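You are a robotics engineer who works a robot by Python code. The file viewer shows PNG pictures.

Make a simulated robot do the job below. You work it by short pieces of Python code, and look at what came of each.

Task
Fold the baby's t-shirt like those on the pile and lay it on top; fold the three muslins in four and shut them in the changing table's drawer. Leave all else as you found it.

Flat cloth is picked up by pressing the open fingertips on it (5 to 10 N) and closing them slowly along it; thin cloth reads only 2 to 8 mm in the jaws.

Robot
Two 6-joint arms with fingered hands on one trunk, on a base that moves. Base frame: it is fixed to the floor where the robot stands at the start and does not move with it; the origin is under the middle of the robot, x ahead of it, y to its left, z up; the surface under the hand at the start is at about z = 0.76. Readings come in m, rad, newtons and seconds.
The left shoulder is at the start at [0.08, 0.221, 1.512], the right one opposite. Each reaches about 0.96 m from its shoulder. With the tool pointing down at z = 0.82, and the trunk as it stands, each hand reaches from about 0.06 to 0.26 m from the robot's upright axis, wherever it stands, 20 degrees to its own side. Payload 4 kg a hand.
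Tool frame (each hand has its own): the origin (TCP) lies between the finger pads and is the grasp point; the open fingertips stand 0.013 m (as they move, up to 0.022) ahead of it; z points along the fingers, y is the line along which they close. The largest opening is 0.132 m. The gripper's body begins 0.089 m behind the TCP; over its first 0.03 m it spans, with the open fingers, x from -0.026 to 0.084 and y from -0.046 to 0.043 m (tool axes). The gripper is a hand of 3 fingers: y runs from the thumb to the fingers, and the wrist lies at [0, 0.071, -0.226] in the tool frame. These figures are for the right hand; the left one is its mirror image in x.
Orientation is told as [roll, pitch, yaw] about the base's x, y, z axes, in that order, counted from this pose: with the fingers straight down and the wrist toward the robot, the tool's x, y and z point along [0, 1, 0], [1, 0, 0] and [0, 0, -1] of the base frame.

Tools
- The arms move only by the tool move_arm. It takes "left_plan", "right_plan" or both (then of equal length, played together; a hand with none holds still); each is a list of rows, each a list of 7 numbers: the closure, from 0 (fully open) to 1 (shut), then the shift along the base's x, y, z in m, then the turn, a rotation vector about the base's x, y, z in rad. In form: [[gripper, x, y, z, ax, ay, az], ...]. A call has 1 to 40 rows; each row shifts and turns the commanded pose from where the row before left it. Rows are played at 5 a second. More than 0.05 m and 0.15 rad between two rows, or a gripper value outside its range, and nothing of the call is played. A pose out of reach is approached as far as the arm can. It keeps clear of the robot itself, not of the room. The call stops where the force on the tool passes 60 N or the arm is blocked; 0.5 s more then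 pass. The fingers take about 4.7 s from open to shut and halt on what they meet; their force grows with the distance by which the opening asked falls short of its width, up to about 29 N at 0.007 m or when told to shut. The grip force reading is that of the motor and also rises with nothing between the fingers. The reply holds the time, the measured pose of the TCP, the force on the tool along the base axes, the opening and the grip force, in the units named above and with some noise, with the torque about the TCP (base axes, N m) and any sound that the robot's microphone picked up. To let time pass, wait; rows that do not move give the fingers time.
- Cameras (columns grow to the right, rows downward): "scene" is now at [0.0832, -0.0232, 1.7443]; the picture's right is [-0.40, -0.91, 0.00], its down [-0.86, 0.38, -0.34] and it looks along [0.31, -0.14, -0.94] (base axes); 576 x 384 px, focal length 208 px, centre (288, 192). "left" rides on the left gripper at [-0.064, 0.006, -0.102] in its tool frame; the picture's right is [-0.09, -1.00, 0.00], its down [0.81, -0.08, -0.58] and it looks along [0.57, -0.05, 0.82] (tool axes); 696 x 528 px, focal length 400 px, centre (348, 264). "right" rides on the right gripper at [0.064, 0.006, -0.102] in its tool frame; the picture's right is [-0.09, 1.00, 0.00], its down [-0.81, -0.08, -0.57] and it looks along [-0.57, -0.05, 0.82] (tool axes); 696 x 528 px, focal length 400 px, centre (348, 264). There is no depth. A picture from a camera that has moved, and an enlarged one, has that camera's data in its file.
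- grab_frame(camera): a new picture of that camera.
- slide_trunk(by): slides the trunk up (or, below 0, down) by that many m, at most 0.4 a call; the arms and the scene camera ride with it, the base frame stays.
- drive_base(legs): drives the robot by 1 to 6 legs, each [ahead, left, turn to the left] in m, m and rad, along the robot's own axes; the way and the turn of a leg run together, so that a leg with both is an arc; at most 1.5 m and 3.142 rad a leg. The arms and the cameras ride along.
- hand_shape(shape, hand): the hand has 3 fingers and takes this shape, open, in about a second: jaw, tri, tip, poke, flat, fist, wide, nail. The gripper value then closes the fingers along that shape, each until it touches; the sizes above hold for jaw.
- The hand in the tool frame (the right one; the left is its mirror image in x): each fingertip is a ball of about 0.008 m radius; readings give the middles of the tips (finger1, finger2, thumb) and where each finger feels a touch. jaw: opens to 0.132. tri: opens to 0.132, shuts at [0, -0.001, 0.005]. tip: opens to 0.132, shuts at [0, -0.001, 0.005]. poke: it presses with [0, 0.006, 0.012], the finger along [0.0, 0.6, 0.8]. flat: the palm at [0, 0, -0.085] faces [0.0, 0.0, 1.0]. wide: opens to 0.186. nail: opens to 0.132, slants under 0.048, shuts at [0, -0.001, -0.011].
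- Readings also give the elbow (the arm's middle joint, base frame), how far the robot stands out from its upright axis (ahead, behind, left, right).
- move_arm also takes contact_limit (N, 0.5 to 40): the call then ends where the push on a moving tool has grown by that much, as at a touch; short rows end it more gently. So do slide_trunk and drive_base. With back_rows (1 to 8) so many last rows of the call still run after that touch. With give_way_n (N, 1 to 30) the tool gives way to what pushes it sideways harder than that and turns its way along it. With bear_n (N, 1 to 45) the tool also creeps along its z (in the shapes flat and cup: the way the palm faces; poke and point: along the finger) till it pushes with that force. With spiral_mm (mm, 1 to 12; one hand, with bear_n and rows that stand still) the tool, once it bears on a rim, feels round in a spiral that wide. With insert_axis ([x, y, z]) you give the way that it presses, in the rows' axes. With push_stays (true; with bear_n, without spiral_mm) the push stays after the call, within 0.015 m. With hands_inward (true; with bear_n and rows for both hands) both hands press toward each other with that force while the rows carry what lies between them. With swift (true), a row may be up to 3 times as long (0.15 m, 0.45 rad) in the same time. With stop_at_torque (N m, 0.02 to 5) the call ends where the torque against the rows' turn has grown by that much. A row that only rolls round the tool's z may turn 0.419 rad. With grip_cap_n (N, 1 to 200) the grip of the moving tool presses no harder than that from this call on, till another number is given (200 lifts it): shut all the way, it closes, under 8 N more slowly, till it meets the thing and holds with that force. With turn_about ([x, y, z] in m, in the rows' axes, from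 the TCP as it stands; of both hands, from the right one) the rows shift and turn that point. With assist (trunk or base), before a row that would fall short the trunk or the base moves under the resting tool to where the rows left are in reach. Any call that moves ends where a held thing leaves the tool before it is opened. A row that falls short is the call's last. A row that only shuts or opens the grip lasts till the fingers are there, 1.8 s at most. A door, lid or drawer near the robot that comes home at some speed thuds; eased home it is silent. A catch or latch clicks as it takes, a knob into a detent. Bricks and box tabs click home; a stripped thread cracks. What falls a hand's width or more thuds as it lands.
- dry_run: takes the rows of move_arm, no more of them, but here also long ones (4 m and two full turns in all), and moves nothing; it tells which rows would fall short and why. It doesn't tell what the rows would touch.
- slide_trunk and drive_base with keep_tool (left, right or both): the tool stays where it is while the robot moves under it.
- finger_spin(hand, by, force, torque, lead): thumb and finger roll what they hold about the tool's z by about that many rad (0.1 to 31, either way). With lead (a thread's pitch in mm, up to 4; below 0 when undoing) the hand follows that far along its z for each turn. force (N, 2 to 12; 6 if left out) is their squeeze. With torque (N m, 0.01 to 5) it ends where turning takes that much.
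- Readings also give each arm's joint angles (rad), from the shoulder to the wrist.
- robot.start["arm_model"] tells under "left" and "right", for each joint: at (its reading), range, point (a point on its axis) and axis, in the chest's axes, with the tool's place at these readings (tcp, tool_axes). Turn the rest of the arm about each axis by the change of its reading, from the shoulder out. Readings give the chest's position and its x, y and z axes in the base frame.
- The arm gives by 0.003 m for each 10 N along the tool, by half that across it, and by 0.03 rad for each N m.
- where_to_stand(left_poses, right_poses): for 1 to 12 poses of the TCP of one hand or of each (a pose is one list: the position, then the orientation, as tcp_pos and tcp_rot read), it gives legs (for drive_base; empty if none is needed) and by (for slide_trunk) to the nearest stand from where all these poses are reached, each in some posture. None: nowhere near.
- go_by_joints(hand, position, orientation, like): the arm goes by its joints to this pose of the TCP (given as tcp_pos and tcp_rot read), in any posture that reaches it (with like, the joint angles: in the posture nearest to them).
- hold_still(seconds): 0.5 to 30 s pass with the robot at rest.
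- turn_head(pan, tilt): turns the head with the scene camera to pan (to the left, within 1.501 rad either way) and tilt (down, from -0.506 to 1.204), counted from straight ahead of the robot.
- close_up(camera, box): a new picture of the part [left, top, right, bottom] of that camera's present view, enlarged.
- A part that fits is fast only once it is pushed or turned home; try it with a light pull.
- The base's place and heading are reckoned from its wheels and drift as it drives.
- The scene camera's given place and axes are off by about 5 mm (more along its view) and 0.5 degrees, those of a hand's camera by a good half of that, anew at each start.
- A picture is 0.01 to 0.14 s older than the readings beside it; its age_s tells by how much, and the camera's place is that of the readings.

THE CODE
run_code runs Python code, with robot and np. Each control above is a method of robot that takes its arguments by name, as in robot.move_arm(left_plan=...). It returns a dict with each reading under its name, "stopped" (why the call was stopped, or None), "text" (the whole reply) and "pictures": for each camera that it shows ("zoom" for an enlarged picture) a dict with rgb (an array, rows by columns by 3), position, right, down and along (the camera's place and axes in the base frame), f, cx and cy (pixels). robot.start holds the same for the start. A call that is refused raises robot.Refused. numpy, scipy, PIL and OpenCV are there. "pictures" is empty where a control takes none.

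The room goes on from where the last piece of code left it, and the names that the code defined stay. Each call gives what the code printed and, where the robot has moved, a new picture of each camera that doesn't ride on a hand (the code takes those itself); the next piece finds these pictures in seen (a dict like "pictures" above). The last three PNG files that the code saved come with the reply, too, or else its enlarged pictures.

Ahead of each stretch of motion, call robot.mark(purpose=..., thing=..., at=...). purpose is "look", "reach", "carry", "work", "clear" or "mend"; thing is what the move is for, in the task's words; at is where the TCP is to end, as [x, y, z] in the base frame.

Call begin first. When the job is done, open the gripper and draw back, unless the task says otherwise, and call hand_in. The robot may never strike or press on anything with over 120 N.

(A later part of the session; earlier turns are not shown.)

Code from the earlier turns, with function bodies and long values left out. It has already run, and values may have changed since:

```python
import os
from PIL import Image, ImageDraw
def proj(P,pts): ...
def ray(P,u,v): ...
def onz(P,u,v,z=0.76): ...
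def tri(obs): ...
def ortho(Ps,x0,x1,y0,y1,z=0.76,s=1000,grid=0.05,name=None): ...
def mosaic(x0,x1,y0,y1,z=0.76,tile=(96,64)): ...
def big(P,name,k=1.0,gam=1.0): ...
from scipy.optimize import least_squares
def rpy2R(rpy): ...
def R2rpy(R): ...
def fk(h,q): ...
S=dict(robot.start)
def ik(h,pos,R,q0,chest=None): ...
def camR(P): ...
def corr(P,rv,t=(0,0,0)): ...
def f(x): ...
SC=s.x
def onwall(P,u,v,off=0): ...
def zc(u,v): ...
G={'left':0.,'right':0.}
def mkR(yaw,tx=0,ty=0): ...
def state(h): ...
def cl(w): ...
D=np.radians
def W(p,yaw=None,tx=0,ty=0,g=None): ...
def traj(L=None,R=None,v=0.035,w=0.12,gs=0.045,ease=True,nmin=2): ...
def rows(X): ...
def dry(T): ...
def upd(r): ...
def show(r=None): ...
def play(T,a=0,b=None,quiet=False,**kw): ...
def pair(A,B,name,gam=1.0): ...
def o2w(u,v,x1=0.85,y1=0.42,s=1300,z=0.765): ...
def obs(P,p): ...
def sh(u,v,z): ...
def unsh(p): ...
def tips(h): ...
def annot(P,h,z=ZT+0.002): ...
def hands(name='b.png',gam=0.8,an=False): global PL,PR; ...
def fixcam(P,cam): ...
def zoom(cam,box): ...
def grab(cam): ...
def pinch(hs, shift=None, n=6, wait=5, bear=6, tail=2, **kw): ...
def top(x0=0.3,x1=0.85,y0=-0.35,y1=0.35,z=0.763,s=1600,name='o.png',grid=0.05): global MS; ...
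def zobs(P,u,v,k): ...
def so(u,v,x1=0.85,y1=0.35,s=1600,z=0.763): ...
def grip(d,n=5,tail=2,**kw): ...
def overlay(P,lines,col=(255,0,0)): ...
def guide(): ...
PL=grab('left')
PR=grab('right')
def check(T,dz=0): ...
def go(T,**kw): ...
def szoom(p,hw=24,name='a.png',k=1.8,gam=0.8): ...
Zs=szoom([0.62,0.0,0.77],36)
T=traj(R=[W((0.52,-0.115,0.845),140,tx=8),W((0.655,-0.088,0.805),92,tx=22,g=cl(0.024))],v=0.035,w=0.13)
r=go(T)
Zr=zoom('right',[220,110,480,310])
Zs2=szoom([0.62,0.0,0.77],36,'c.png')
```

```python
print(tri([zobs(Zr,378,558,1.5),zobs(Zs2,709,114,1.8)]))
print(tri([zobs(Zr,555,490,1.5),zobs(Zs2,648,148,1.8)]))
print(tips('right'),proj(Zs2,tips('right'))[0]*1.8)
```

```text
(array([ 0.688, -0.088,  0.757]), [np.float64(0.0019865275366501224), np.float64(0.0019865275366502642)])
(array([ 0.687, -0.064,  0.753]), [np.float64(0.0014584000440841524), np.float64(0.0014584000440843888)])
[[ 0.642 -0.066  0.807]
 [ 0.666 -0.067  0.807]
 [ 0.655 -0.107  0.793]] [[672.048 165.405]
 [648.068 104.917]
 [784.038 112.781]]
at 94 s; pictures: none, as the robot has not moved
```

```python
Zraw=corr(Zs2,-SC)
tp=tips('right')
def f(x):
    Q=corr(Zraw,[x[0],x[1],SC[2]]);return np.r_[proj(Q,tp[2])[0]*1.8-[768,115],proj(Q,tp[0])[0]*1.8-[660,163]]
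s=least_squares(f,SC[:2]);print(s.x,s.fun);SC=np.r_[s.x,SC[2]]
Zs2=corr(Zraw,SC)
print(tri([zobs(Zr,378,558,1.5),zobs(Zs2,709,114,1.8)]))
print(tri([zobs(Zr,555,490,1.5),zobs(Zs2,648,148,1.8)]))
for z in (0.762,0.77,0.778): print(onz(Zr,378/1.5,558/1.5,z),onz(Zs2,709/1.8,114/1.8,z),onz(Zr,400/1.5,270/1.5,z))
```

```text
[ 0.005 -0.007] [ 2.086 -2.253 -2.075  2.283]
(array([ 0.679, -0.091,  0.768]), [np.float64(0.000929803849586021), np.float64(0.0009298038495861576)])
(array([ 0.681, -0.068,  0.761]), [np.float64(0.0004025845099649576), np.float64(0.00040258450996511733)])
[ 0.682 -0.089  0.762] [ 0.685 -0.091  0.762] [ 0.651 -0.084  0.762]
[ 0.677 -0.092  0.77 ] [ 0.679 -0.091  0.77 ] [ 0.647 -0.086  0.77 ]
[ 0.672 -0.094  0.778] [ 0.674 -0.09   0.778] [ 0.644 -0.089  0.778]
at 94 s; pictures: none, as the robot has not moved
```

```python
T=traj(R=[W((0.660,-0.078,0.785),92,tx=2,g=cl(0.021))],v=0.015,w=0.1)
r=go(T,quiet=True);print(tips('right'))
r=pinch(['right'],shift={'right':(0,0.011)},n=6,wait=5,tail=1)
y0=S['right_tcp_pos'][1]
T=traj(R=[W((0.659,y0,0.782)),W((0.657,-0.052,0.792),tx=-14),W((0.654,-0.034,0.789),tx=-30)],v=0.012,w=0.09)
r=go(T)
hands('a.png');Zs2=szoom([0.62,0.0,0.77],36,'c.png')
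```

```text
right rows 6 err 0.000@6 qmin [-0.34  0.61  0.45 -0.63 -1.56 -1.41] qmax [-0.19  0.81  0.91 -0.31 -1.51 -1.14] dq 0.12 wrist x 0.65..0.66
[[ 0.648 -0.058  0.779]
 [ 0.672 -0.059  0.781]
 [ 0.66  -0.098  0.78 ]]
left [0.371 0.025 0.84 ] yaw -177.8 tilt -0.2 0.1 F [1.2, 0.0, -0.2] w 0.0287 gf 0.1 q [-0.73 -0.22  2.07 -0.48 -1.34 -2.38]
right [ 0.66  -0.073  0.773] yaw 91.9 tilt 2.1 -0.2 F [-0.6, -1.3, 3.1] w 0.0093 gf 7.0 q [-0.35  0.88  0.29 -0.63 -1.43 -1.08]
right rows 9 err 0.065@9 qmin [-0.56  0.9   0.21 -0.98 -1.73 -1.05] qmax [-0.35  0.93  0.21 -0.64 -1.4  -0.91] dq 0.06 wrist x 0.59..0.66
Traceback (most recent call last):
  File "code42", line 7, in <module>
    r=go(T)
  File "code34", line 15, in go
    if not check(T): raise RuntimeError('out of reach')
                     ^^^^^^^^^^^^^^^^^^^^^^^^^^^^^^^^^^
RuntimeError: out of reach
at 98 s; pictures: scene
```

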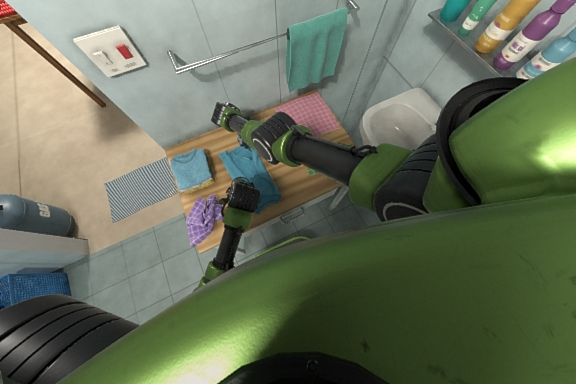

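```python
print(r['stopped'],[l for l in r['text'].split('\n') if 'short' in l or 'row' in l])
r=grip({'right':1.0},n=1,tail=1)
hands('b.png')
T=traj(R=[W((0.659,-0.071,0.783),ty=-6),W((0.657,-0.054,0.793),tx=-12,ty=-16),W((0.654,-0.036,0.790),tx=-25,ty=-22)],v=0.012,w=0.09)
r=go(T)
hands('a.png');Zs2=szoom([0.62,0.0,0.77],36,'c.png')
```

```text
None ['right hand out of reach, approached as far as the arm can: row 8 (row 8: the arm is stretched; short by 0.002 m and 0.0 rad)']
left [0.371 0.026 0.84 ] yaw -177.8 tilt -0.2 0.1 F [0.9, 0.2, -0.2] w 0.0287 gf 0.1 q [-0.73 -0.22  2.07 -0.48 -1.34 -2.38]
right [ 0.66  -0.073  0.773] yaw 91.9 tilt 2.2 -0.2 F [-0.5, 0.4, 2.1] w 0.0055 gf 29.1 q [-0.35  0.88  0.29 -0.63 -1.43 -1.08]
right rows 10 err 0.017@10 qmin [-0.6   0.66  0.21 -1.08 -1.62 -1.1 ] qmax [-0.35  0.91  0.72 -0.63 -1.4  -0.58] dq 0.24 wrist x 0.56..0.66
Traceback (most recent call last):
  File "code43", line 6, in <module>
    r=go(T)
  File "code34", line 15, in go
    if not check(T): raise RuntimeError('out of reach')
                     ^^^^^^^^^^^^^^^^^^^^^^^^^^^^^^^^^^
RuntimeError: out of reach
at 100 s; pictures: scene, b.png
```

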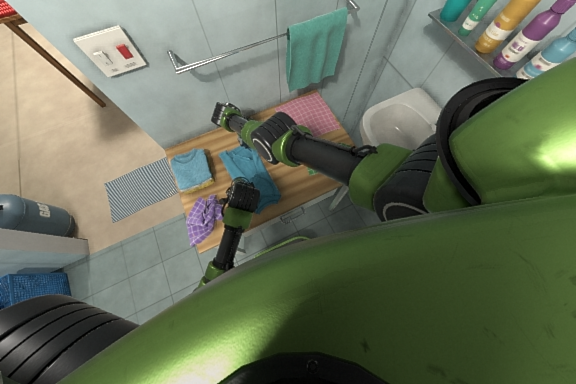

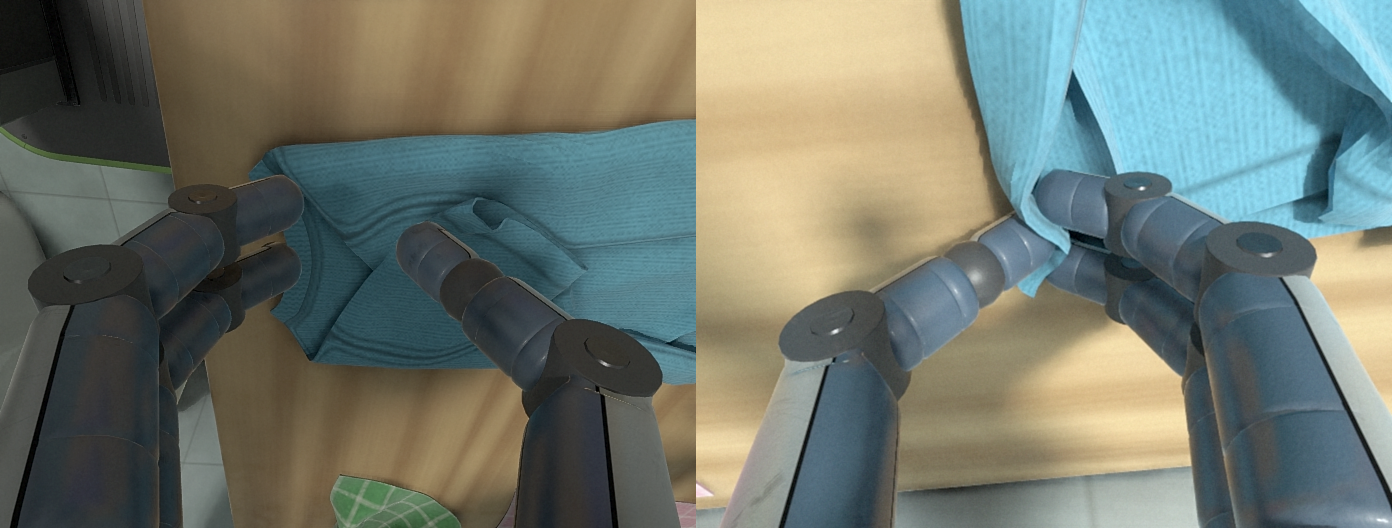

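```python
r=robot.slide_trunk(by=-0.07,keep_tool='both');upd(r);show(r)
T=traj(R=[W((0.659,-0.071,0.783),ty=-3),W((0.657,-0.054,0.793),tx=-12,ty=-8),W((0.654,-0.036,0.790),tx=-26,ty=-12)],v=0.012,w=0.09)
r=go(T)
hands('a.png');Zs2=szoom([0.62,0.0,0.77],36,'c.png')
```

```text
left [0.371 0.026 0.84 ] yaw -177.8 tilt -0.2 0.1 F [0.9, 0.1, 0.1] w 0.0287 gf 0.0 q [-0.73 -0.22  2.07 -0.48 -1.34 -2.38]
right [ 0.659 -0.073  0.773] yaw 91.9 tilt 2.1 -0.2 F [-0.1, 0.3, 3.3] w 0.0055 gf 29.0 q [-0.35  0.93  0.18 -0.64 -1.39 -1.04]
right rows 9 err 0.033@9 qmin [-0.57  0.77  0.21 -1.01 -1.65 -1.09] qmax [-0.35  0.91  0.52 -0.64 -1.4  -0.74] dq 0.18 wrist x 0.58..0.66
Traceback (most recent call last):
  File "code44", line 4, in <module>
    r=go(T)
  File "code34", line 15, in go
    if not check(T): raise RuntimeError('out of reach')
                     ^^^^^^^^^^^^^^^^^^^^^^^^^^^^^^^^^^
RuntimeError: out of reach
at 102 s; pictures: scene
```

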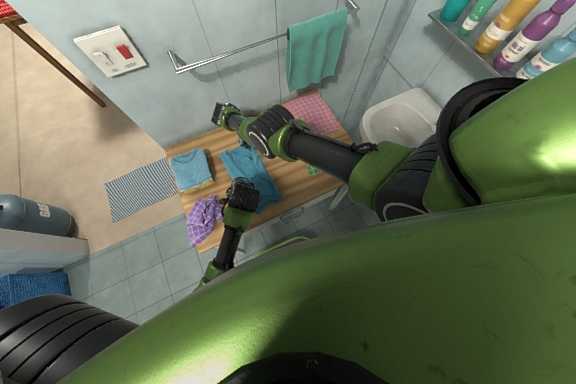

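```python
print(r['text'])
```

```text
clock: 102.0
left_tcp_pos: [0.3711, 0.0256, 0.8404]
left_tcp_rot: [0.004, -0.002, -3.103]
left_force: [0.9, 0.1, 0.1]
left_ft_torque: [-0.01, 0.14, -0.01]
left_width: 0.0287
left_grip_force: 0.0
left_shape: jaw
left_fingertips: [[-0.0124, 0.0219, 0.0049], [0.0125, 0.0224, 0.0053], [0.0001, -0.0238, 0.0032]]
left_joint angles: [-0.733, -0.218, 0.0, 2.068, -0.476, -1.335, -2.381]
left_elbow: [0.047, 0.25, 1.008]
right_tcp_pos: [0.6595, -0.0729, 0.7733]
right_tcp_rot: [-0.005, -0.037, 1.604]
right_force: [-0.1, 0.3, 3.3]
right_ft_torque: [0.08, -0.06, 0.0]
right_width: 0.0055
right_grip_force: 29.0
right_shape: jaw
right_fingertips: [[0.0119, 0.0067, 0.0027], [-0.0114, 0.0068, 0.0034], [-0.0007, -0.0059, 0.0013]]
right_joint angles: [-0.349, 0.927, 0.0, 0.185, -0.637, -1.388, -1.042]
right_elbow: [0.383, -0.11, 1.188]
right hand out of reach, approached as far as the arm can: row 1
trunk travel left (down, up): [-0.634, 0.206]
robot x, y, heading: [-0.0001, -0.0015, 0.004]
stands out: [0.71, 0.29, 0.33, 0.31]
chest position: [0.0014, 0.0004, 1.3825]
chest axes: [[1.0, 0.0, -0.001], [0.0, 1.0, -0.0003], [0.001, 0.0003, 1.0]]
head pan, tilt: [-0.415, 1.223]
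at 102 s; pictures: none, as the robot has not moved
```

```python
T=traj(R=[W((0.659,-0.071,0.783),94,ty=-6),W((0.657,-0.06,0.792),98,tx=-5,ty=-14)],v=0.012,w=0.09)
r=go(T,quiet=True)
r=robot.slide_trunk(by=-0.07,keep_tool='both');upd(r);show(r);print(S['chest position'])
T=traj(R=[W((0.654,-0.036,0.790),100,tx=-26,ty=-15)],v=0.012,w=0.09)
r=go(T)
hands('a.png');Zs2=szoom([0.62,0.0,0.77],36,'c.png')
```

```text
right rows 6 err 0.001@0 qmin [-0.45  0.59  0.21 -0.84 -1.54 -1.13] qmax [-0.35  0.91  0.83 -0.64 -1.4  -1.05] dq 0.20 wrist x 0.59..0.66
left [0.371 0.025 0.841] yaw -177.8 tilt -0.2 -0.0 F [0.3, 0.0, 0.0] w 0.0287 gf 0.0 q [-0.74 -0.17  2.23 -0.46 -1.52 -2.48]
right [ 0.657 -0.061  0.792] yaw 98.0 tilt -5.0 -14.1 F [-0.1, -0.7, 0.4] w 0.0055 gf 29.6 q [-0.45  0.54  1.11 -0.85 -1.69 -1.26]
[0.0015, 0.0002, 1.315]
right rows 7 err 0.000@2 qmin [-0.59  0.55  0.48 -1.12 -1.74 -1.26] qmax [-0.45  0.81  1.1  -0.85 -1.68 -1.01] dq 0.13 wrist x 0.59..0.59
left [0.37  0.025 0.841] yaw -177.8 tilt -0.2 0.1 F [0.4, -0.3, 0.4] w 0.0287 gf 0.1 q [-0.74 -0.17  2.23 -0.46 -1.52 -2.48]
right [ 0.655 -0.051  0.791] yaw 99.1 tilt -13.0 -14.5 F [0.9, -1.3, 0.4] w 0.0055 gf 29.6 q [-0.51  0.6   0.96 -0.97 -1.72 -1.2 ]
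NOTE ['right hand out of reach, approached as far as the arm can: row 4 (row 4: the arm would meet the other arm; short by 0.005 m and 0.07 rad)']
at 107 s; pictures: scene, a.png, c.png
```

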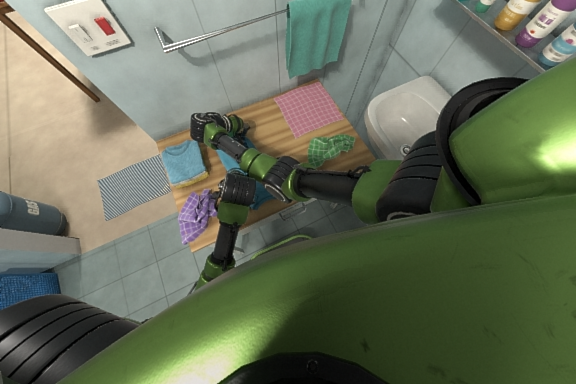

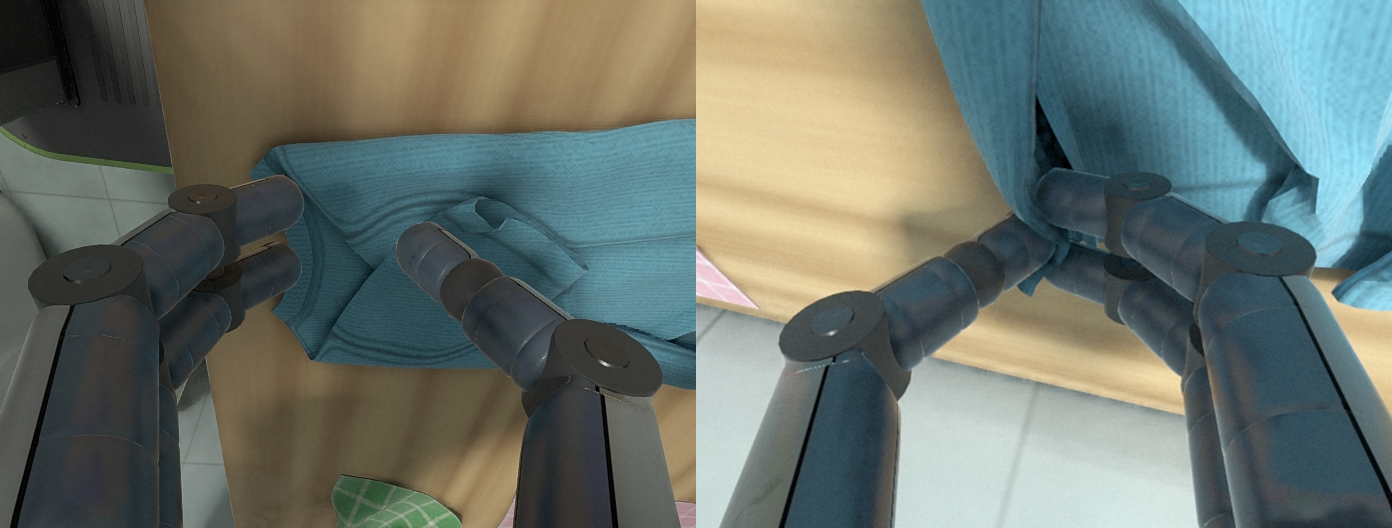

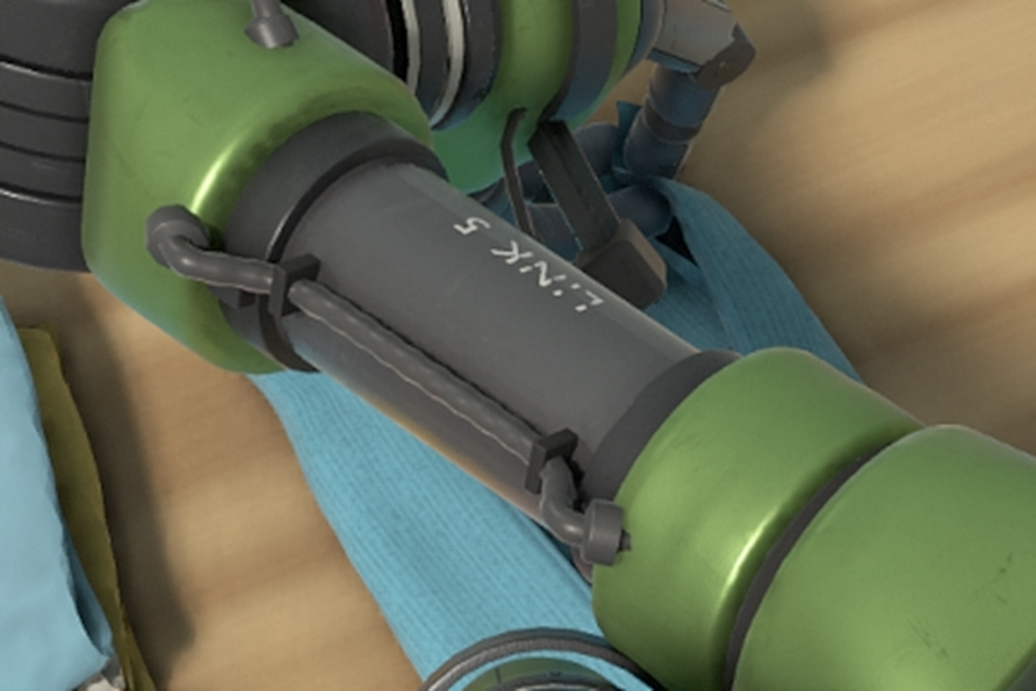

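```python
T=traj(L=[W((0.365,0.065,0.838)),W((0.365,0.085,0.838))],R=[W((0.655,-0.045,0.791),99,tx=-15,ty=-14),W((0.654,-0.034,0.788),99,tx=-25,ty=-14)],v=0.02,w=0.09)
r=go(T)
hands('a.png')
r=grip({'right':cl(0.015)},n=1,tail=0)
T=traj(R=[W((0.652,-0.022,0.795),100,tx=-15,ty=-12,g=cl(0.017)),W((0.645,-0.012,0.82),105,tx=-3,ty=-10,g=cl(0.022)),W((0.56,-0.06,0.85),130,tx=0,ty=-3,g=cl(0.028))],v=0.025,w=0.12)
r=go(T)
hands('b.png')
```

```text
left rows 6 err 0.000@6 qmin [-0.73 -0.28  2.22 -0.46 -1.52 -2.6 ] qmax [-0.58 -0.16  2.31 -0.38 -1.45 -2.48] dq 0.04 wrist x 0.29..0.30
right rows 6 err 0.000@0 qmin [-0.59  0.61  0.44 -1.09 -1.74 -1.2 ] qmax [-0.51  0.83  0.95 -0.97 -1.71 -0.99] dq 0.18 wrist x 0.59..0.59
left [0.366 0.085 0.838] yaw -177.8 tilt -0.2 0.1 F [0.6, -0.2, 0.0] w 0.0287 gf 0.1 q [-0.57 -0.28  2.33 -0.38 -1.45 -2.6 ]
right [ 0.655 -0.034  0.788] yaw 98.7 tilt -25.1 -14.0 F [1.8, -2.3, 0.8] w 0.0055 gf 29.3 q [-0.59  0.82  0.48 -1.1  -1.75 -1.  ]
left [0.366 0.085 0.837] yaw -177.8 tilt -0.2 0.1 F [0.4, -0.2, 0.0] w 0.0287 gf 0.1 q [-0.57 -0.28  2.32 -0.38 -1.45 -2.6 ]
right [ 0.654 -0.034  0.788] yaw 98.7 tilt -25.1 -14.0 F [2.0, -2.4, 0.8] w 0.0154 gf 0.1 q [-0.59  0.82  0.48 -1.1  -1.75 -1.  ]
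right rows 10 err 0.000@8 qmin [-0.59  0.3   0.45 -1.1  -1.75 -2.  ] qmax [-0.47  0.83  1.7  -0.71 -1.71 -0.99] dq 0.18 wrist x 0.50..0.60
left [0.366 0.085 0.838] yaw -177.8 tilt -0.2 0.1 F [0.5, 0.0, 0.1] w 0.0287 gf 0.1 q [-0.57 -0.28  2.32 -0.38 -1.45 -2.6 ]
right [ 0.56 -0.06  0.85] yaw 130.0 tilt 0.2 -2.9 F [-0.2, 0.1, -0.1] w 0.0264 gf 0.0 q [-0.47  0.3   1.7  -0.7  -1.72 -2.  ]
at 112 s; pictures: scene, a.png, b.png
```

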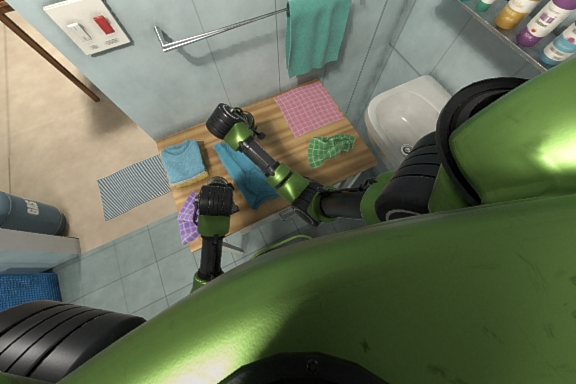

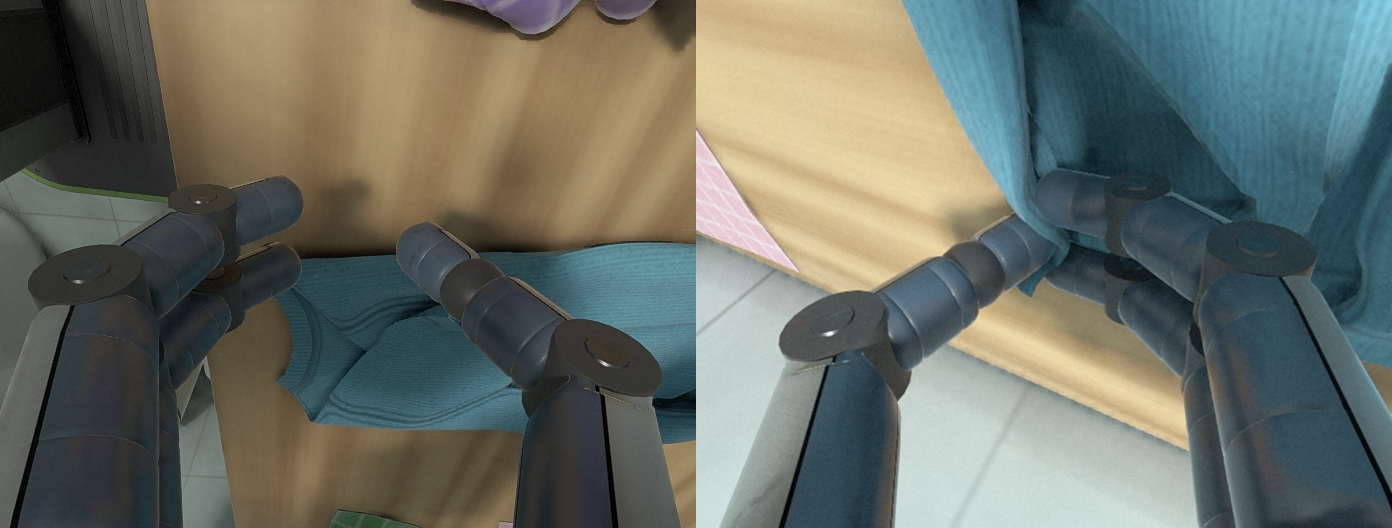

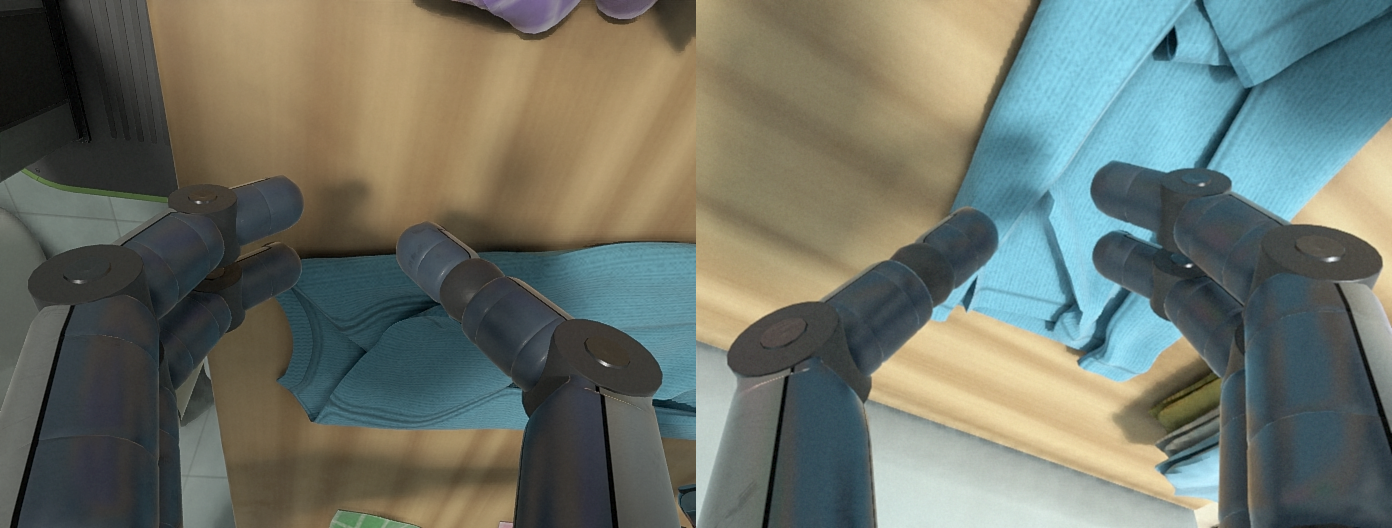

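```python
robot.mark(purpose='reach',thing="baby's t-shirt",at=[0.36,0.015,0.80])
T=traj(L=[W((0.364,0.07,0.835)),W((0.362,0.018,0.812),-178,g=cl(0.03))],R=[W((0.46,-0.095,0.845),160),W((0.382,-0.098,0.812),180,g=cl(0.03))],v=0.03,w=0.12)
r=go(T)
hands('a.png',an=True);top(0.28,0.8)
ortho([PL],0.3,0.46,-0.13,0.07,z=0.765,s=4000,name='ol.png',grid=0.02)
ortho([PR],0.3,0.46,-0.13,0.07,z=0.765,s=4000,name='or.png',grid=0.02)
Image.fromarray(np.hstack([np.array(Image.open('ol.png')),np.array(Image.open('or.png'))])).save('ol.png');os.remove('or.png')
```

```text
left rows 10 err 0.000@4 qmin [-0.77 -0.27  2.17 -0.48 -1.47 -2.6 ] qmax [-0.57 -0.19  2.32 -0.38 -1.45 -2.41] dq 0.05 wrist x 0.29..0.30
right rows 10 err 0.000@3 qmin [-0.48 -0.28  1.7  -0.7  -1.72 -2.68] qmax [-0.44  0.3   2.25 -0.31 -1.34 -2.  ] dq 0.10 wrist x 0.31..0.50
left [0.361 0.018 0.812] yaw -177.8 tilt 0.3 -0.1 F [0.5, 0.4, -0.1] w 0.0296 gf 0.1 q [-0.78 -0.19  2.17 -0.5  -1.47 -2.41]
right [ 0.381 -0.098  0.812] yaw 180.1 tilt -0.2 -0.1 F [0.4, 0.1, 0.4] w 0.0281 gf 0.0 q [-0.49 -0.29  2.25 -0.32 -1.34 -2.68]
at 115 s; pictures: scene, a.png, o.png, ol.png
```

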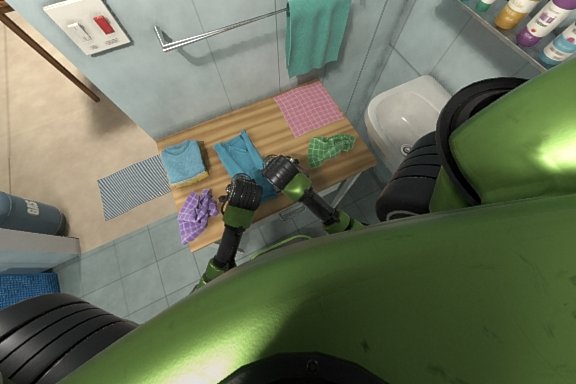

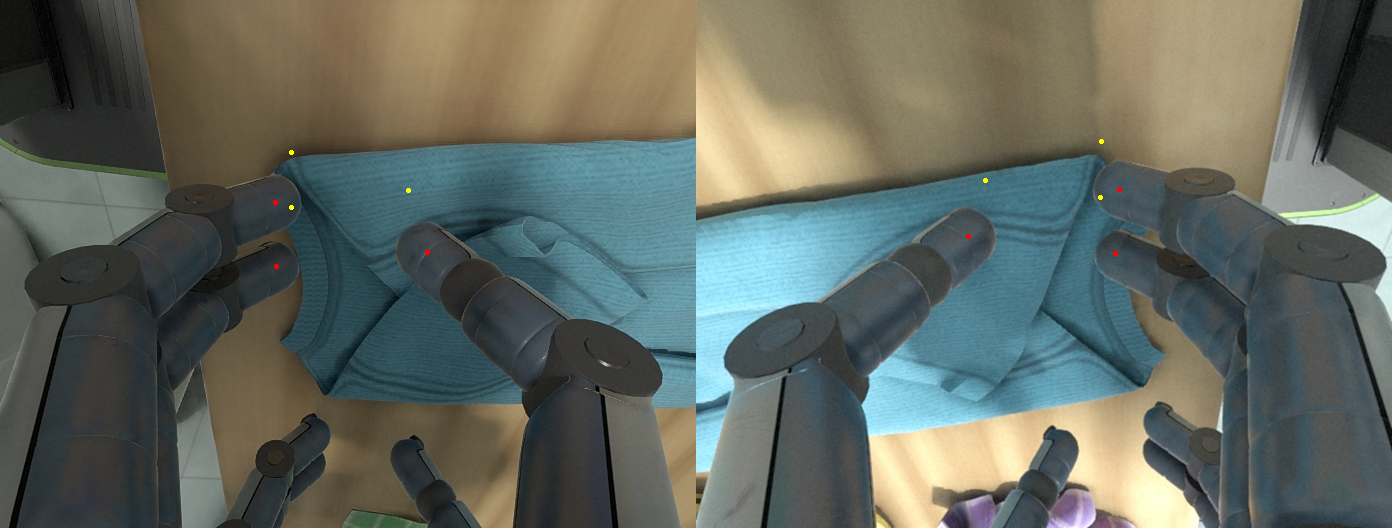

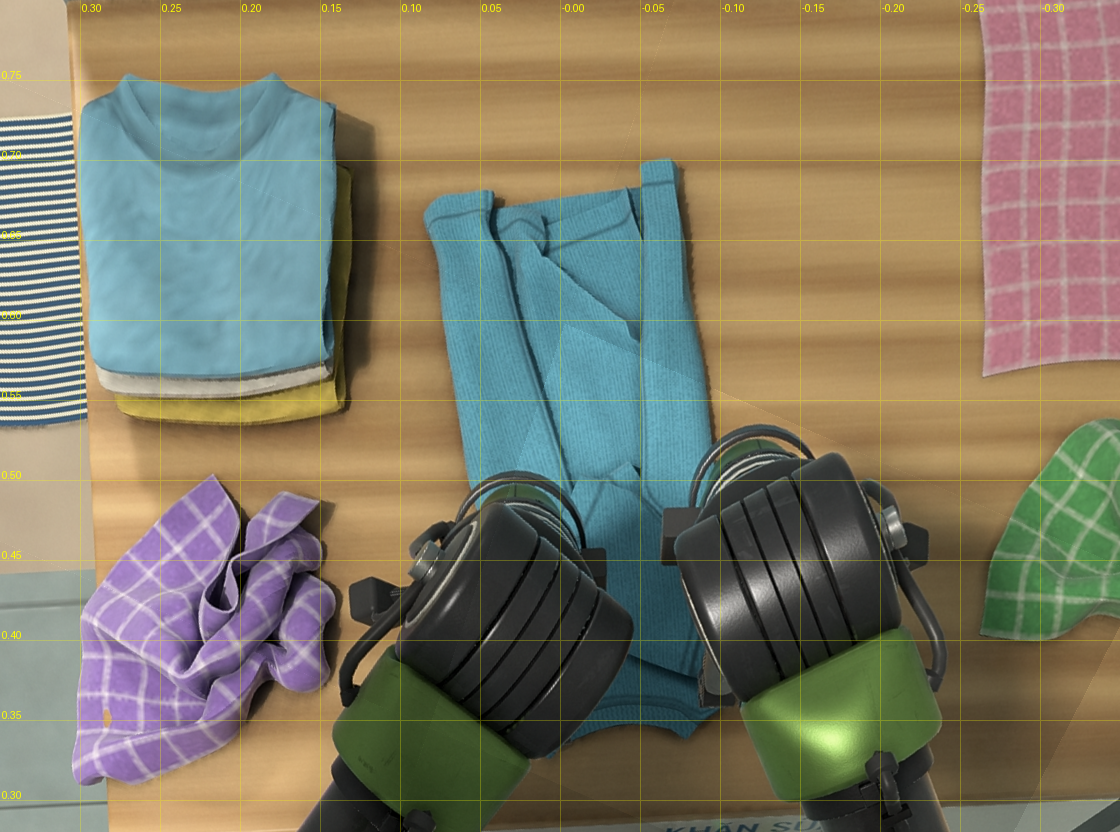

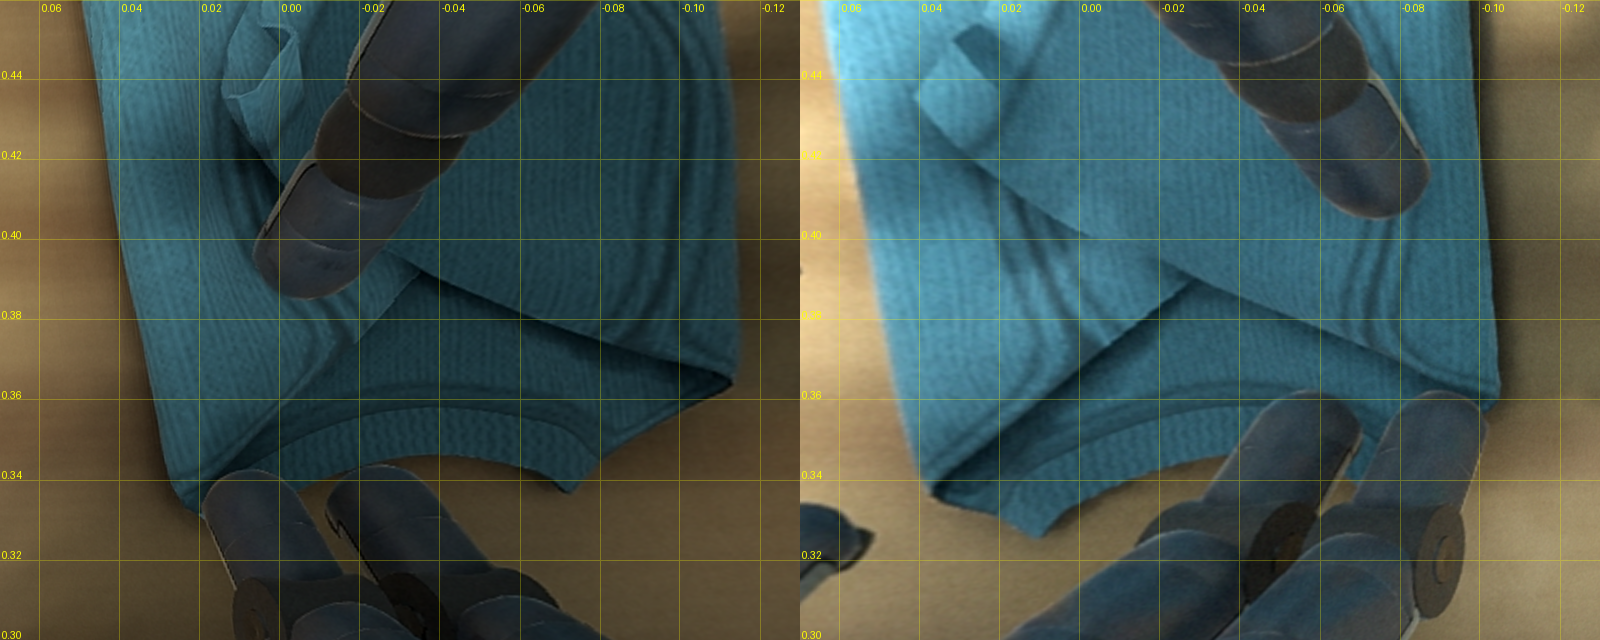

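```python
T=traj(L=[W((0.355,0.018,0.788),-176,g=cl(0.03))],R=[W((0.376,-0.095,0.788),183,g=cl(0.03))],v=0.02)
r=go(T,quiet=True)
r=pinch(['left','right'],shift={'left':(0.018,0.002),'right':(0.018,0.002)},n=7,wait=6,tail=1)
AA=D(8.5);av=np.array([np.cos(AA),np.sin(AA)]);bv=np.array([-np.sin(AA),np.cos(AA)])
def ab(a,b,z): return np.r_[a*av+b*bv,z]
bl=np.array(S['left_tcp_pos'][:2])@bv;br=np.array(S['right_tcp_pos'][:2])@bv;print(np.array(S['left_tcp_pos'][:2])@av,np.array(S['right_tcp_pos'][:2])@av,bl,br)
robot.mark(purpose='work',thing="baby's t-shirt",at=list(ab(0.64,bl,0.795)))
T=traj(L=[W(ab(0.372,bl,0.795)),W(ab(0.385,bl+0.001,0.835))],R=[W(ab(0.374,br,0.795)),W(ab(0.387,br-0.001,0.835))],v=0.02)
r=go(T)
hands('a.png')
```

```text
left rows 4 err 0.000@1 qmin [-0.79 -0.22  2.12 -0.52 -1.47 -2.41] qmax [-0.78 -0.19  2.17 -0.49 -1.43 -2.33] dq 0.03 wrist x 0.28..0.29
right rows 4 err 0.000@4 qmin [-0.49 -0.31  2.2  -0.32 -1.34 -2.7 ] qmax [-0.49 -0.28  2.25 -0.29 -1.25 -2.68] dq 0.03 wrist x 0.31..0.31
left [0.373 0.019 0.774] yaw -176.3 tilt -0.4 0.1 F [-1.3, 0.0, 5.5] w 0.0072 gf 28.4 q [-0.74 -0.2   2.06 -0.49 -1.36 -2.35]
right [ 0.394 -0.093  0.774] yaw 182.8 tilt 0.1 -0.1 F [-1.7, 0.2, 5.0] w 0.0101 gf 29.5 q [-0.47 -0.28  2.13 -0.28 -1.21 -2.71]
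0.37148849579201376 0.37557014640608105 -0.0358027581924485 -0.15056664679973072
left rows 6 err 0.000@3 qmin [-0.74 -0.19  2.06 -0.49 -1.52 -2.47] qmax [-0.71 -0.12  2.17 -0.47 -1.36 -2.36] dq 0.04 wrist x 0.30..0.32
right rows 6 err 0.000@3 qmin [-0.47 -0.28  2.13 -0.28 -1.4  -2.78] qmax [-0.45 -0.2   2.24 -0.26 -1.21 -2.71] dq 0.04 wrist x 0.32..0.33
left [0.387 0.023 0.832] yaw -176.2 tilt 0.4 -0.2 F [0.7, -0.2, -0.3] w 0.0041 gf 28.6 q [-0.71 -0.13  2.17 -0.48 -1.52 -2.47]
right [ 0.406 -0.092  0.833] yaw 182.8 tilt 0.1 0.0 F [-0.3, -0.1, -0.6] w 0.0078 gf 29.3 q [-0.46 -0.2   2.24 -0.26 -1.39 -2.77]
at 121 s; pictures: scene, a.png
```

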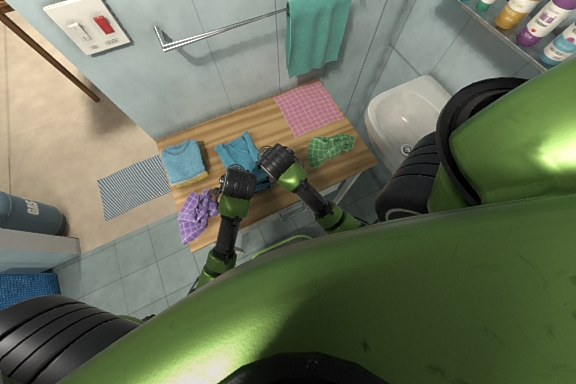

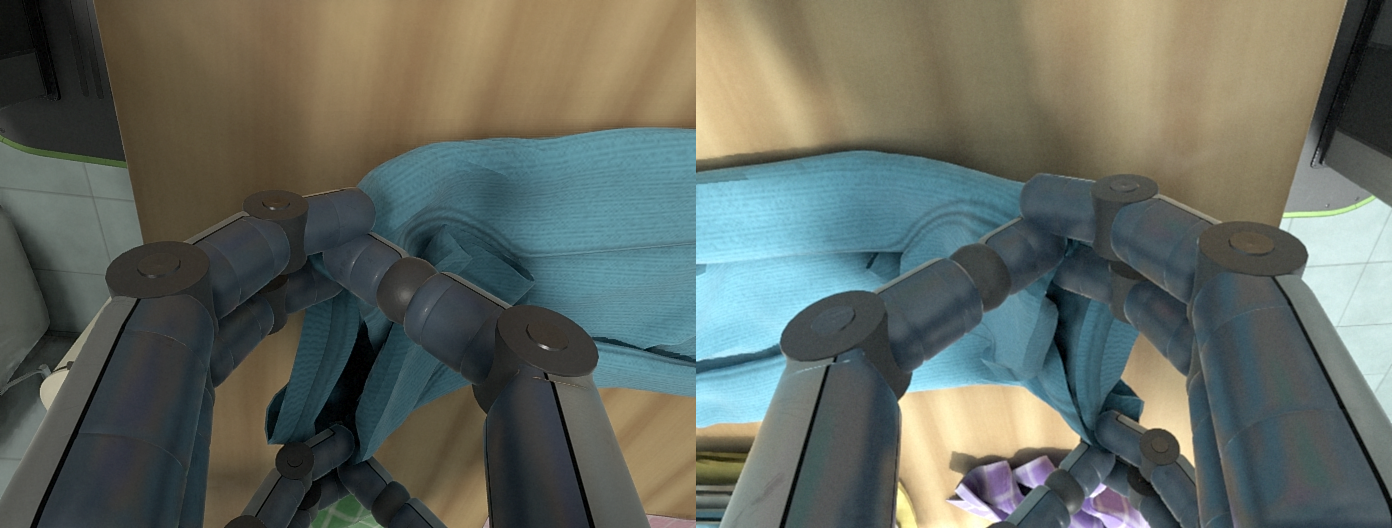

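```python
big(zoom('left',[230,340,450,528]),'b.png',1.4,0.6)
big(zoom('right',[290,330,510,528]),'c.png',1.4,0.6)
print(S['left_fingertips'],S['right_fingertips'])
```

```text
[[-0.0119, 0.0014, 0.0019], [0.0126, 0.007, 0.0042], [0.0002, -0.0008, -0.0004]] [[0.0124, 0.0018, 0.0008], [-0.0125, 0.007, 0.0031], [0.0001, -0.0024, -0.0009]]
at 121 s; pictures: b.png, c.png
```

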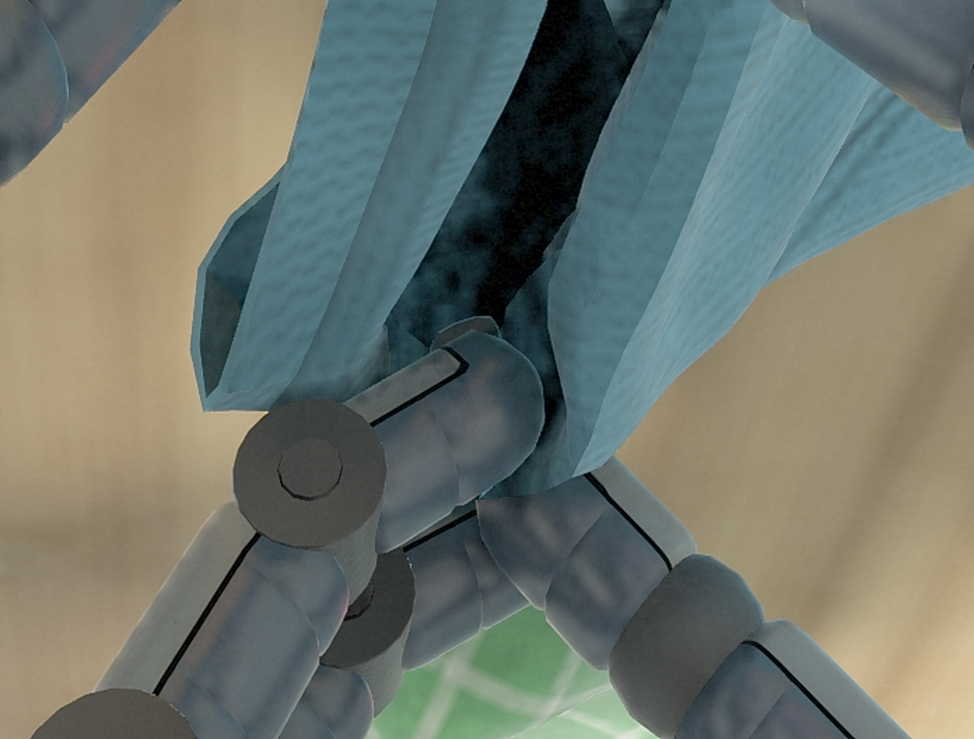

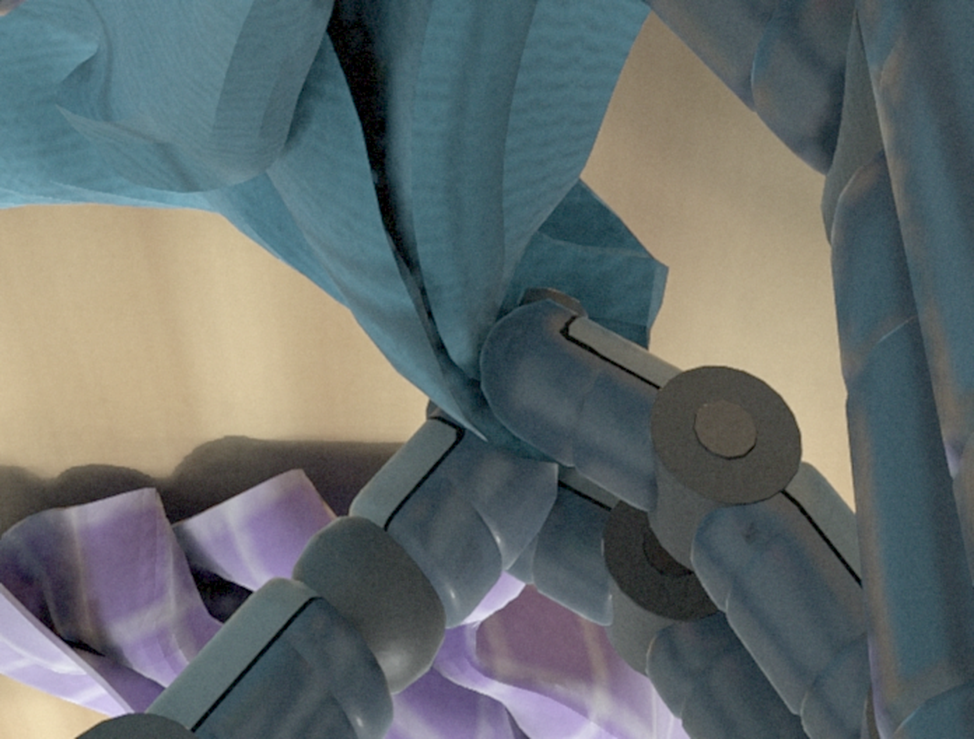

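```python
T=traj(L=[W(ab(0.44,bl+0.002,0.872),-175,ty=6),W(ab(0.52,bl+0.003,0.876),-174,ty=14),W(ab(0.59,bl+0.003,0.845),-173,ty=20),W(ab(0.622,bl+0.003,0.815),-172,ty=22)],
       R=[W(ab(0.44,br-0.002,0.872),182,ty=6),W(ab(0.52,br-0.003,0.876),182,ty=14),W(ab(0.59,br-0.003,0.845),182,ty=20),W(ab(0.622,br-0.003,0.815),182,ty=22)],v=0.025)
dry(T)
r=go(T)
hands('a.png');top(0.35,0.8)
```

```text
every row is in reach
left fingertips at the last pose, as now bent (base frame): [[0.617, 0.071, 0.814], [0.614, 0.046, 0.813], [0.622, 0.059, 0.815]]
right fingertips at the last pose, as now bent (base frame): [[0.636, -0.072, 0.815], [0.63, -0.048, 0.815], [0.641, -0.06, 0.815]]
left rows 13 err 0.000@11 qmin [-0.71 -0.12  1.15 -0.48 -1.72 -2.74] qmax [-0.3   0.6   2.17 -0.18 -1.49 -2.47] dq 0.13 wrist x 0.32..0.64
right rows 13 err 0.000@12 qmin [-0.45 -0.2   1.08 -0.26 -1.67 -2.91] qmax [-0.27  0.64  2.24 -0.06 -1.39 -2.78] dq 0.14 wrist x 0.34..0.66
left [0.62  0.059 0.815] yaw -171.8 tilt 0.0 22.1 F [0.4, 0.3, 0.7] w 0.0038 gf 28.9 q [-0.3   0.59  1.17 -0.18 -1.5  -2.73]
right [ 0.638 -0.06   0.815] yaw 182.2 tilt 0.0 22.3 F [0.2, -0.7, 0.6] w 0.007 gf 28.5 q [-0.27  0.64  1.1  -0.06 -1.43 -2.91]
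at 124 s; pictures: scene, a.png, o.png
```

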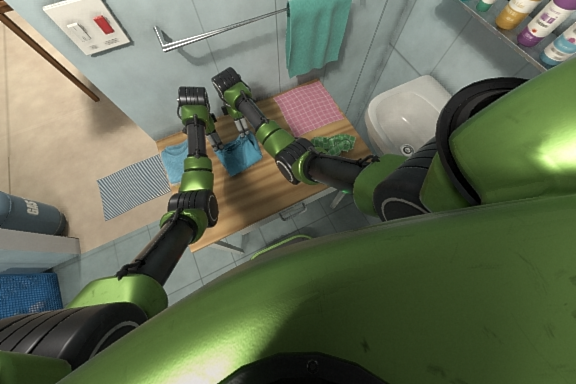

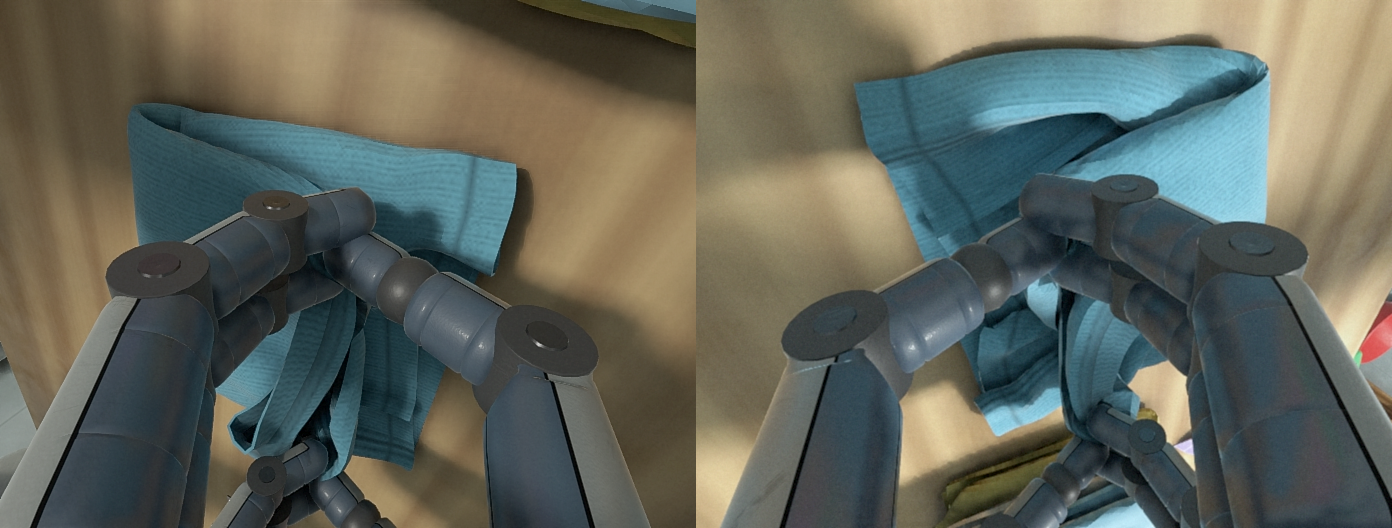

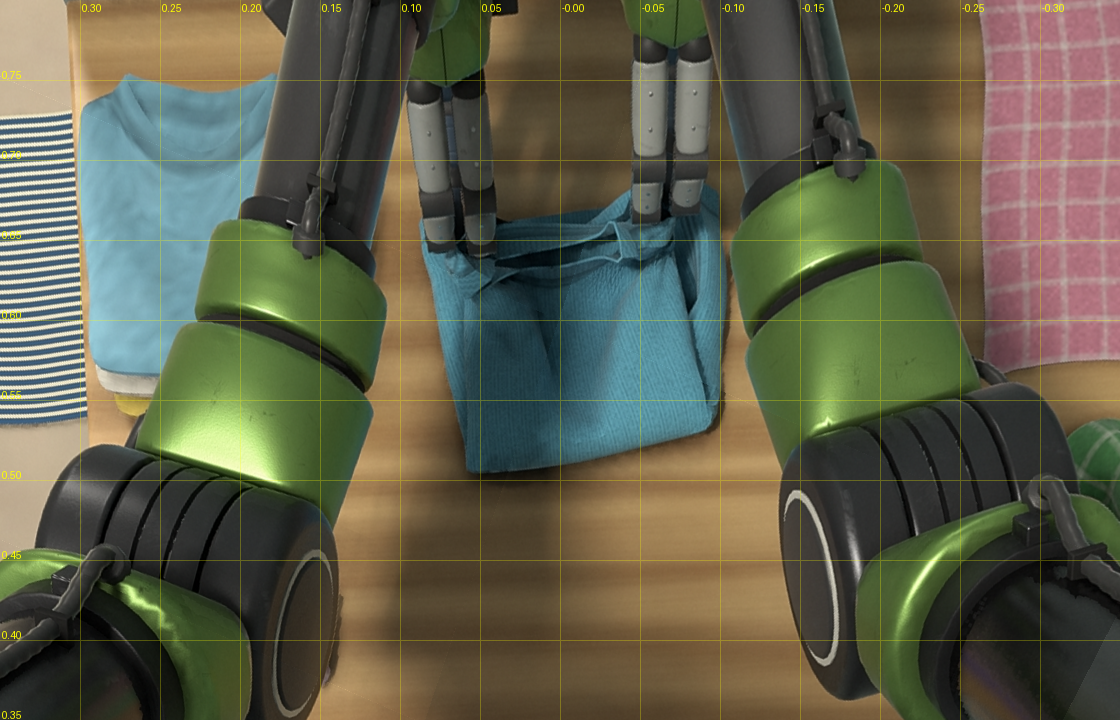

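```python
Zr=zoom('right',[130,10,600,260]);big(Zr,'a.png',1.8,0.7)
Zs2=szoom([0.61,-0.04,0.77],30,'b.png')
ortho([grab('right')],0.48,0.72,-0.14,0.1,z=0.765,s=4000,name='or.png',grid=0.02)
```

```text
at 124 s; pictures: a.png, b.png, or.png
```

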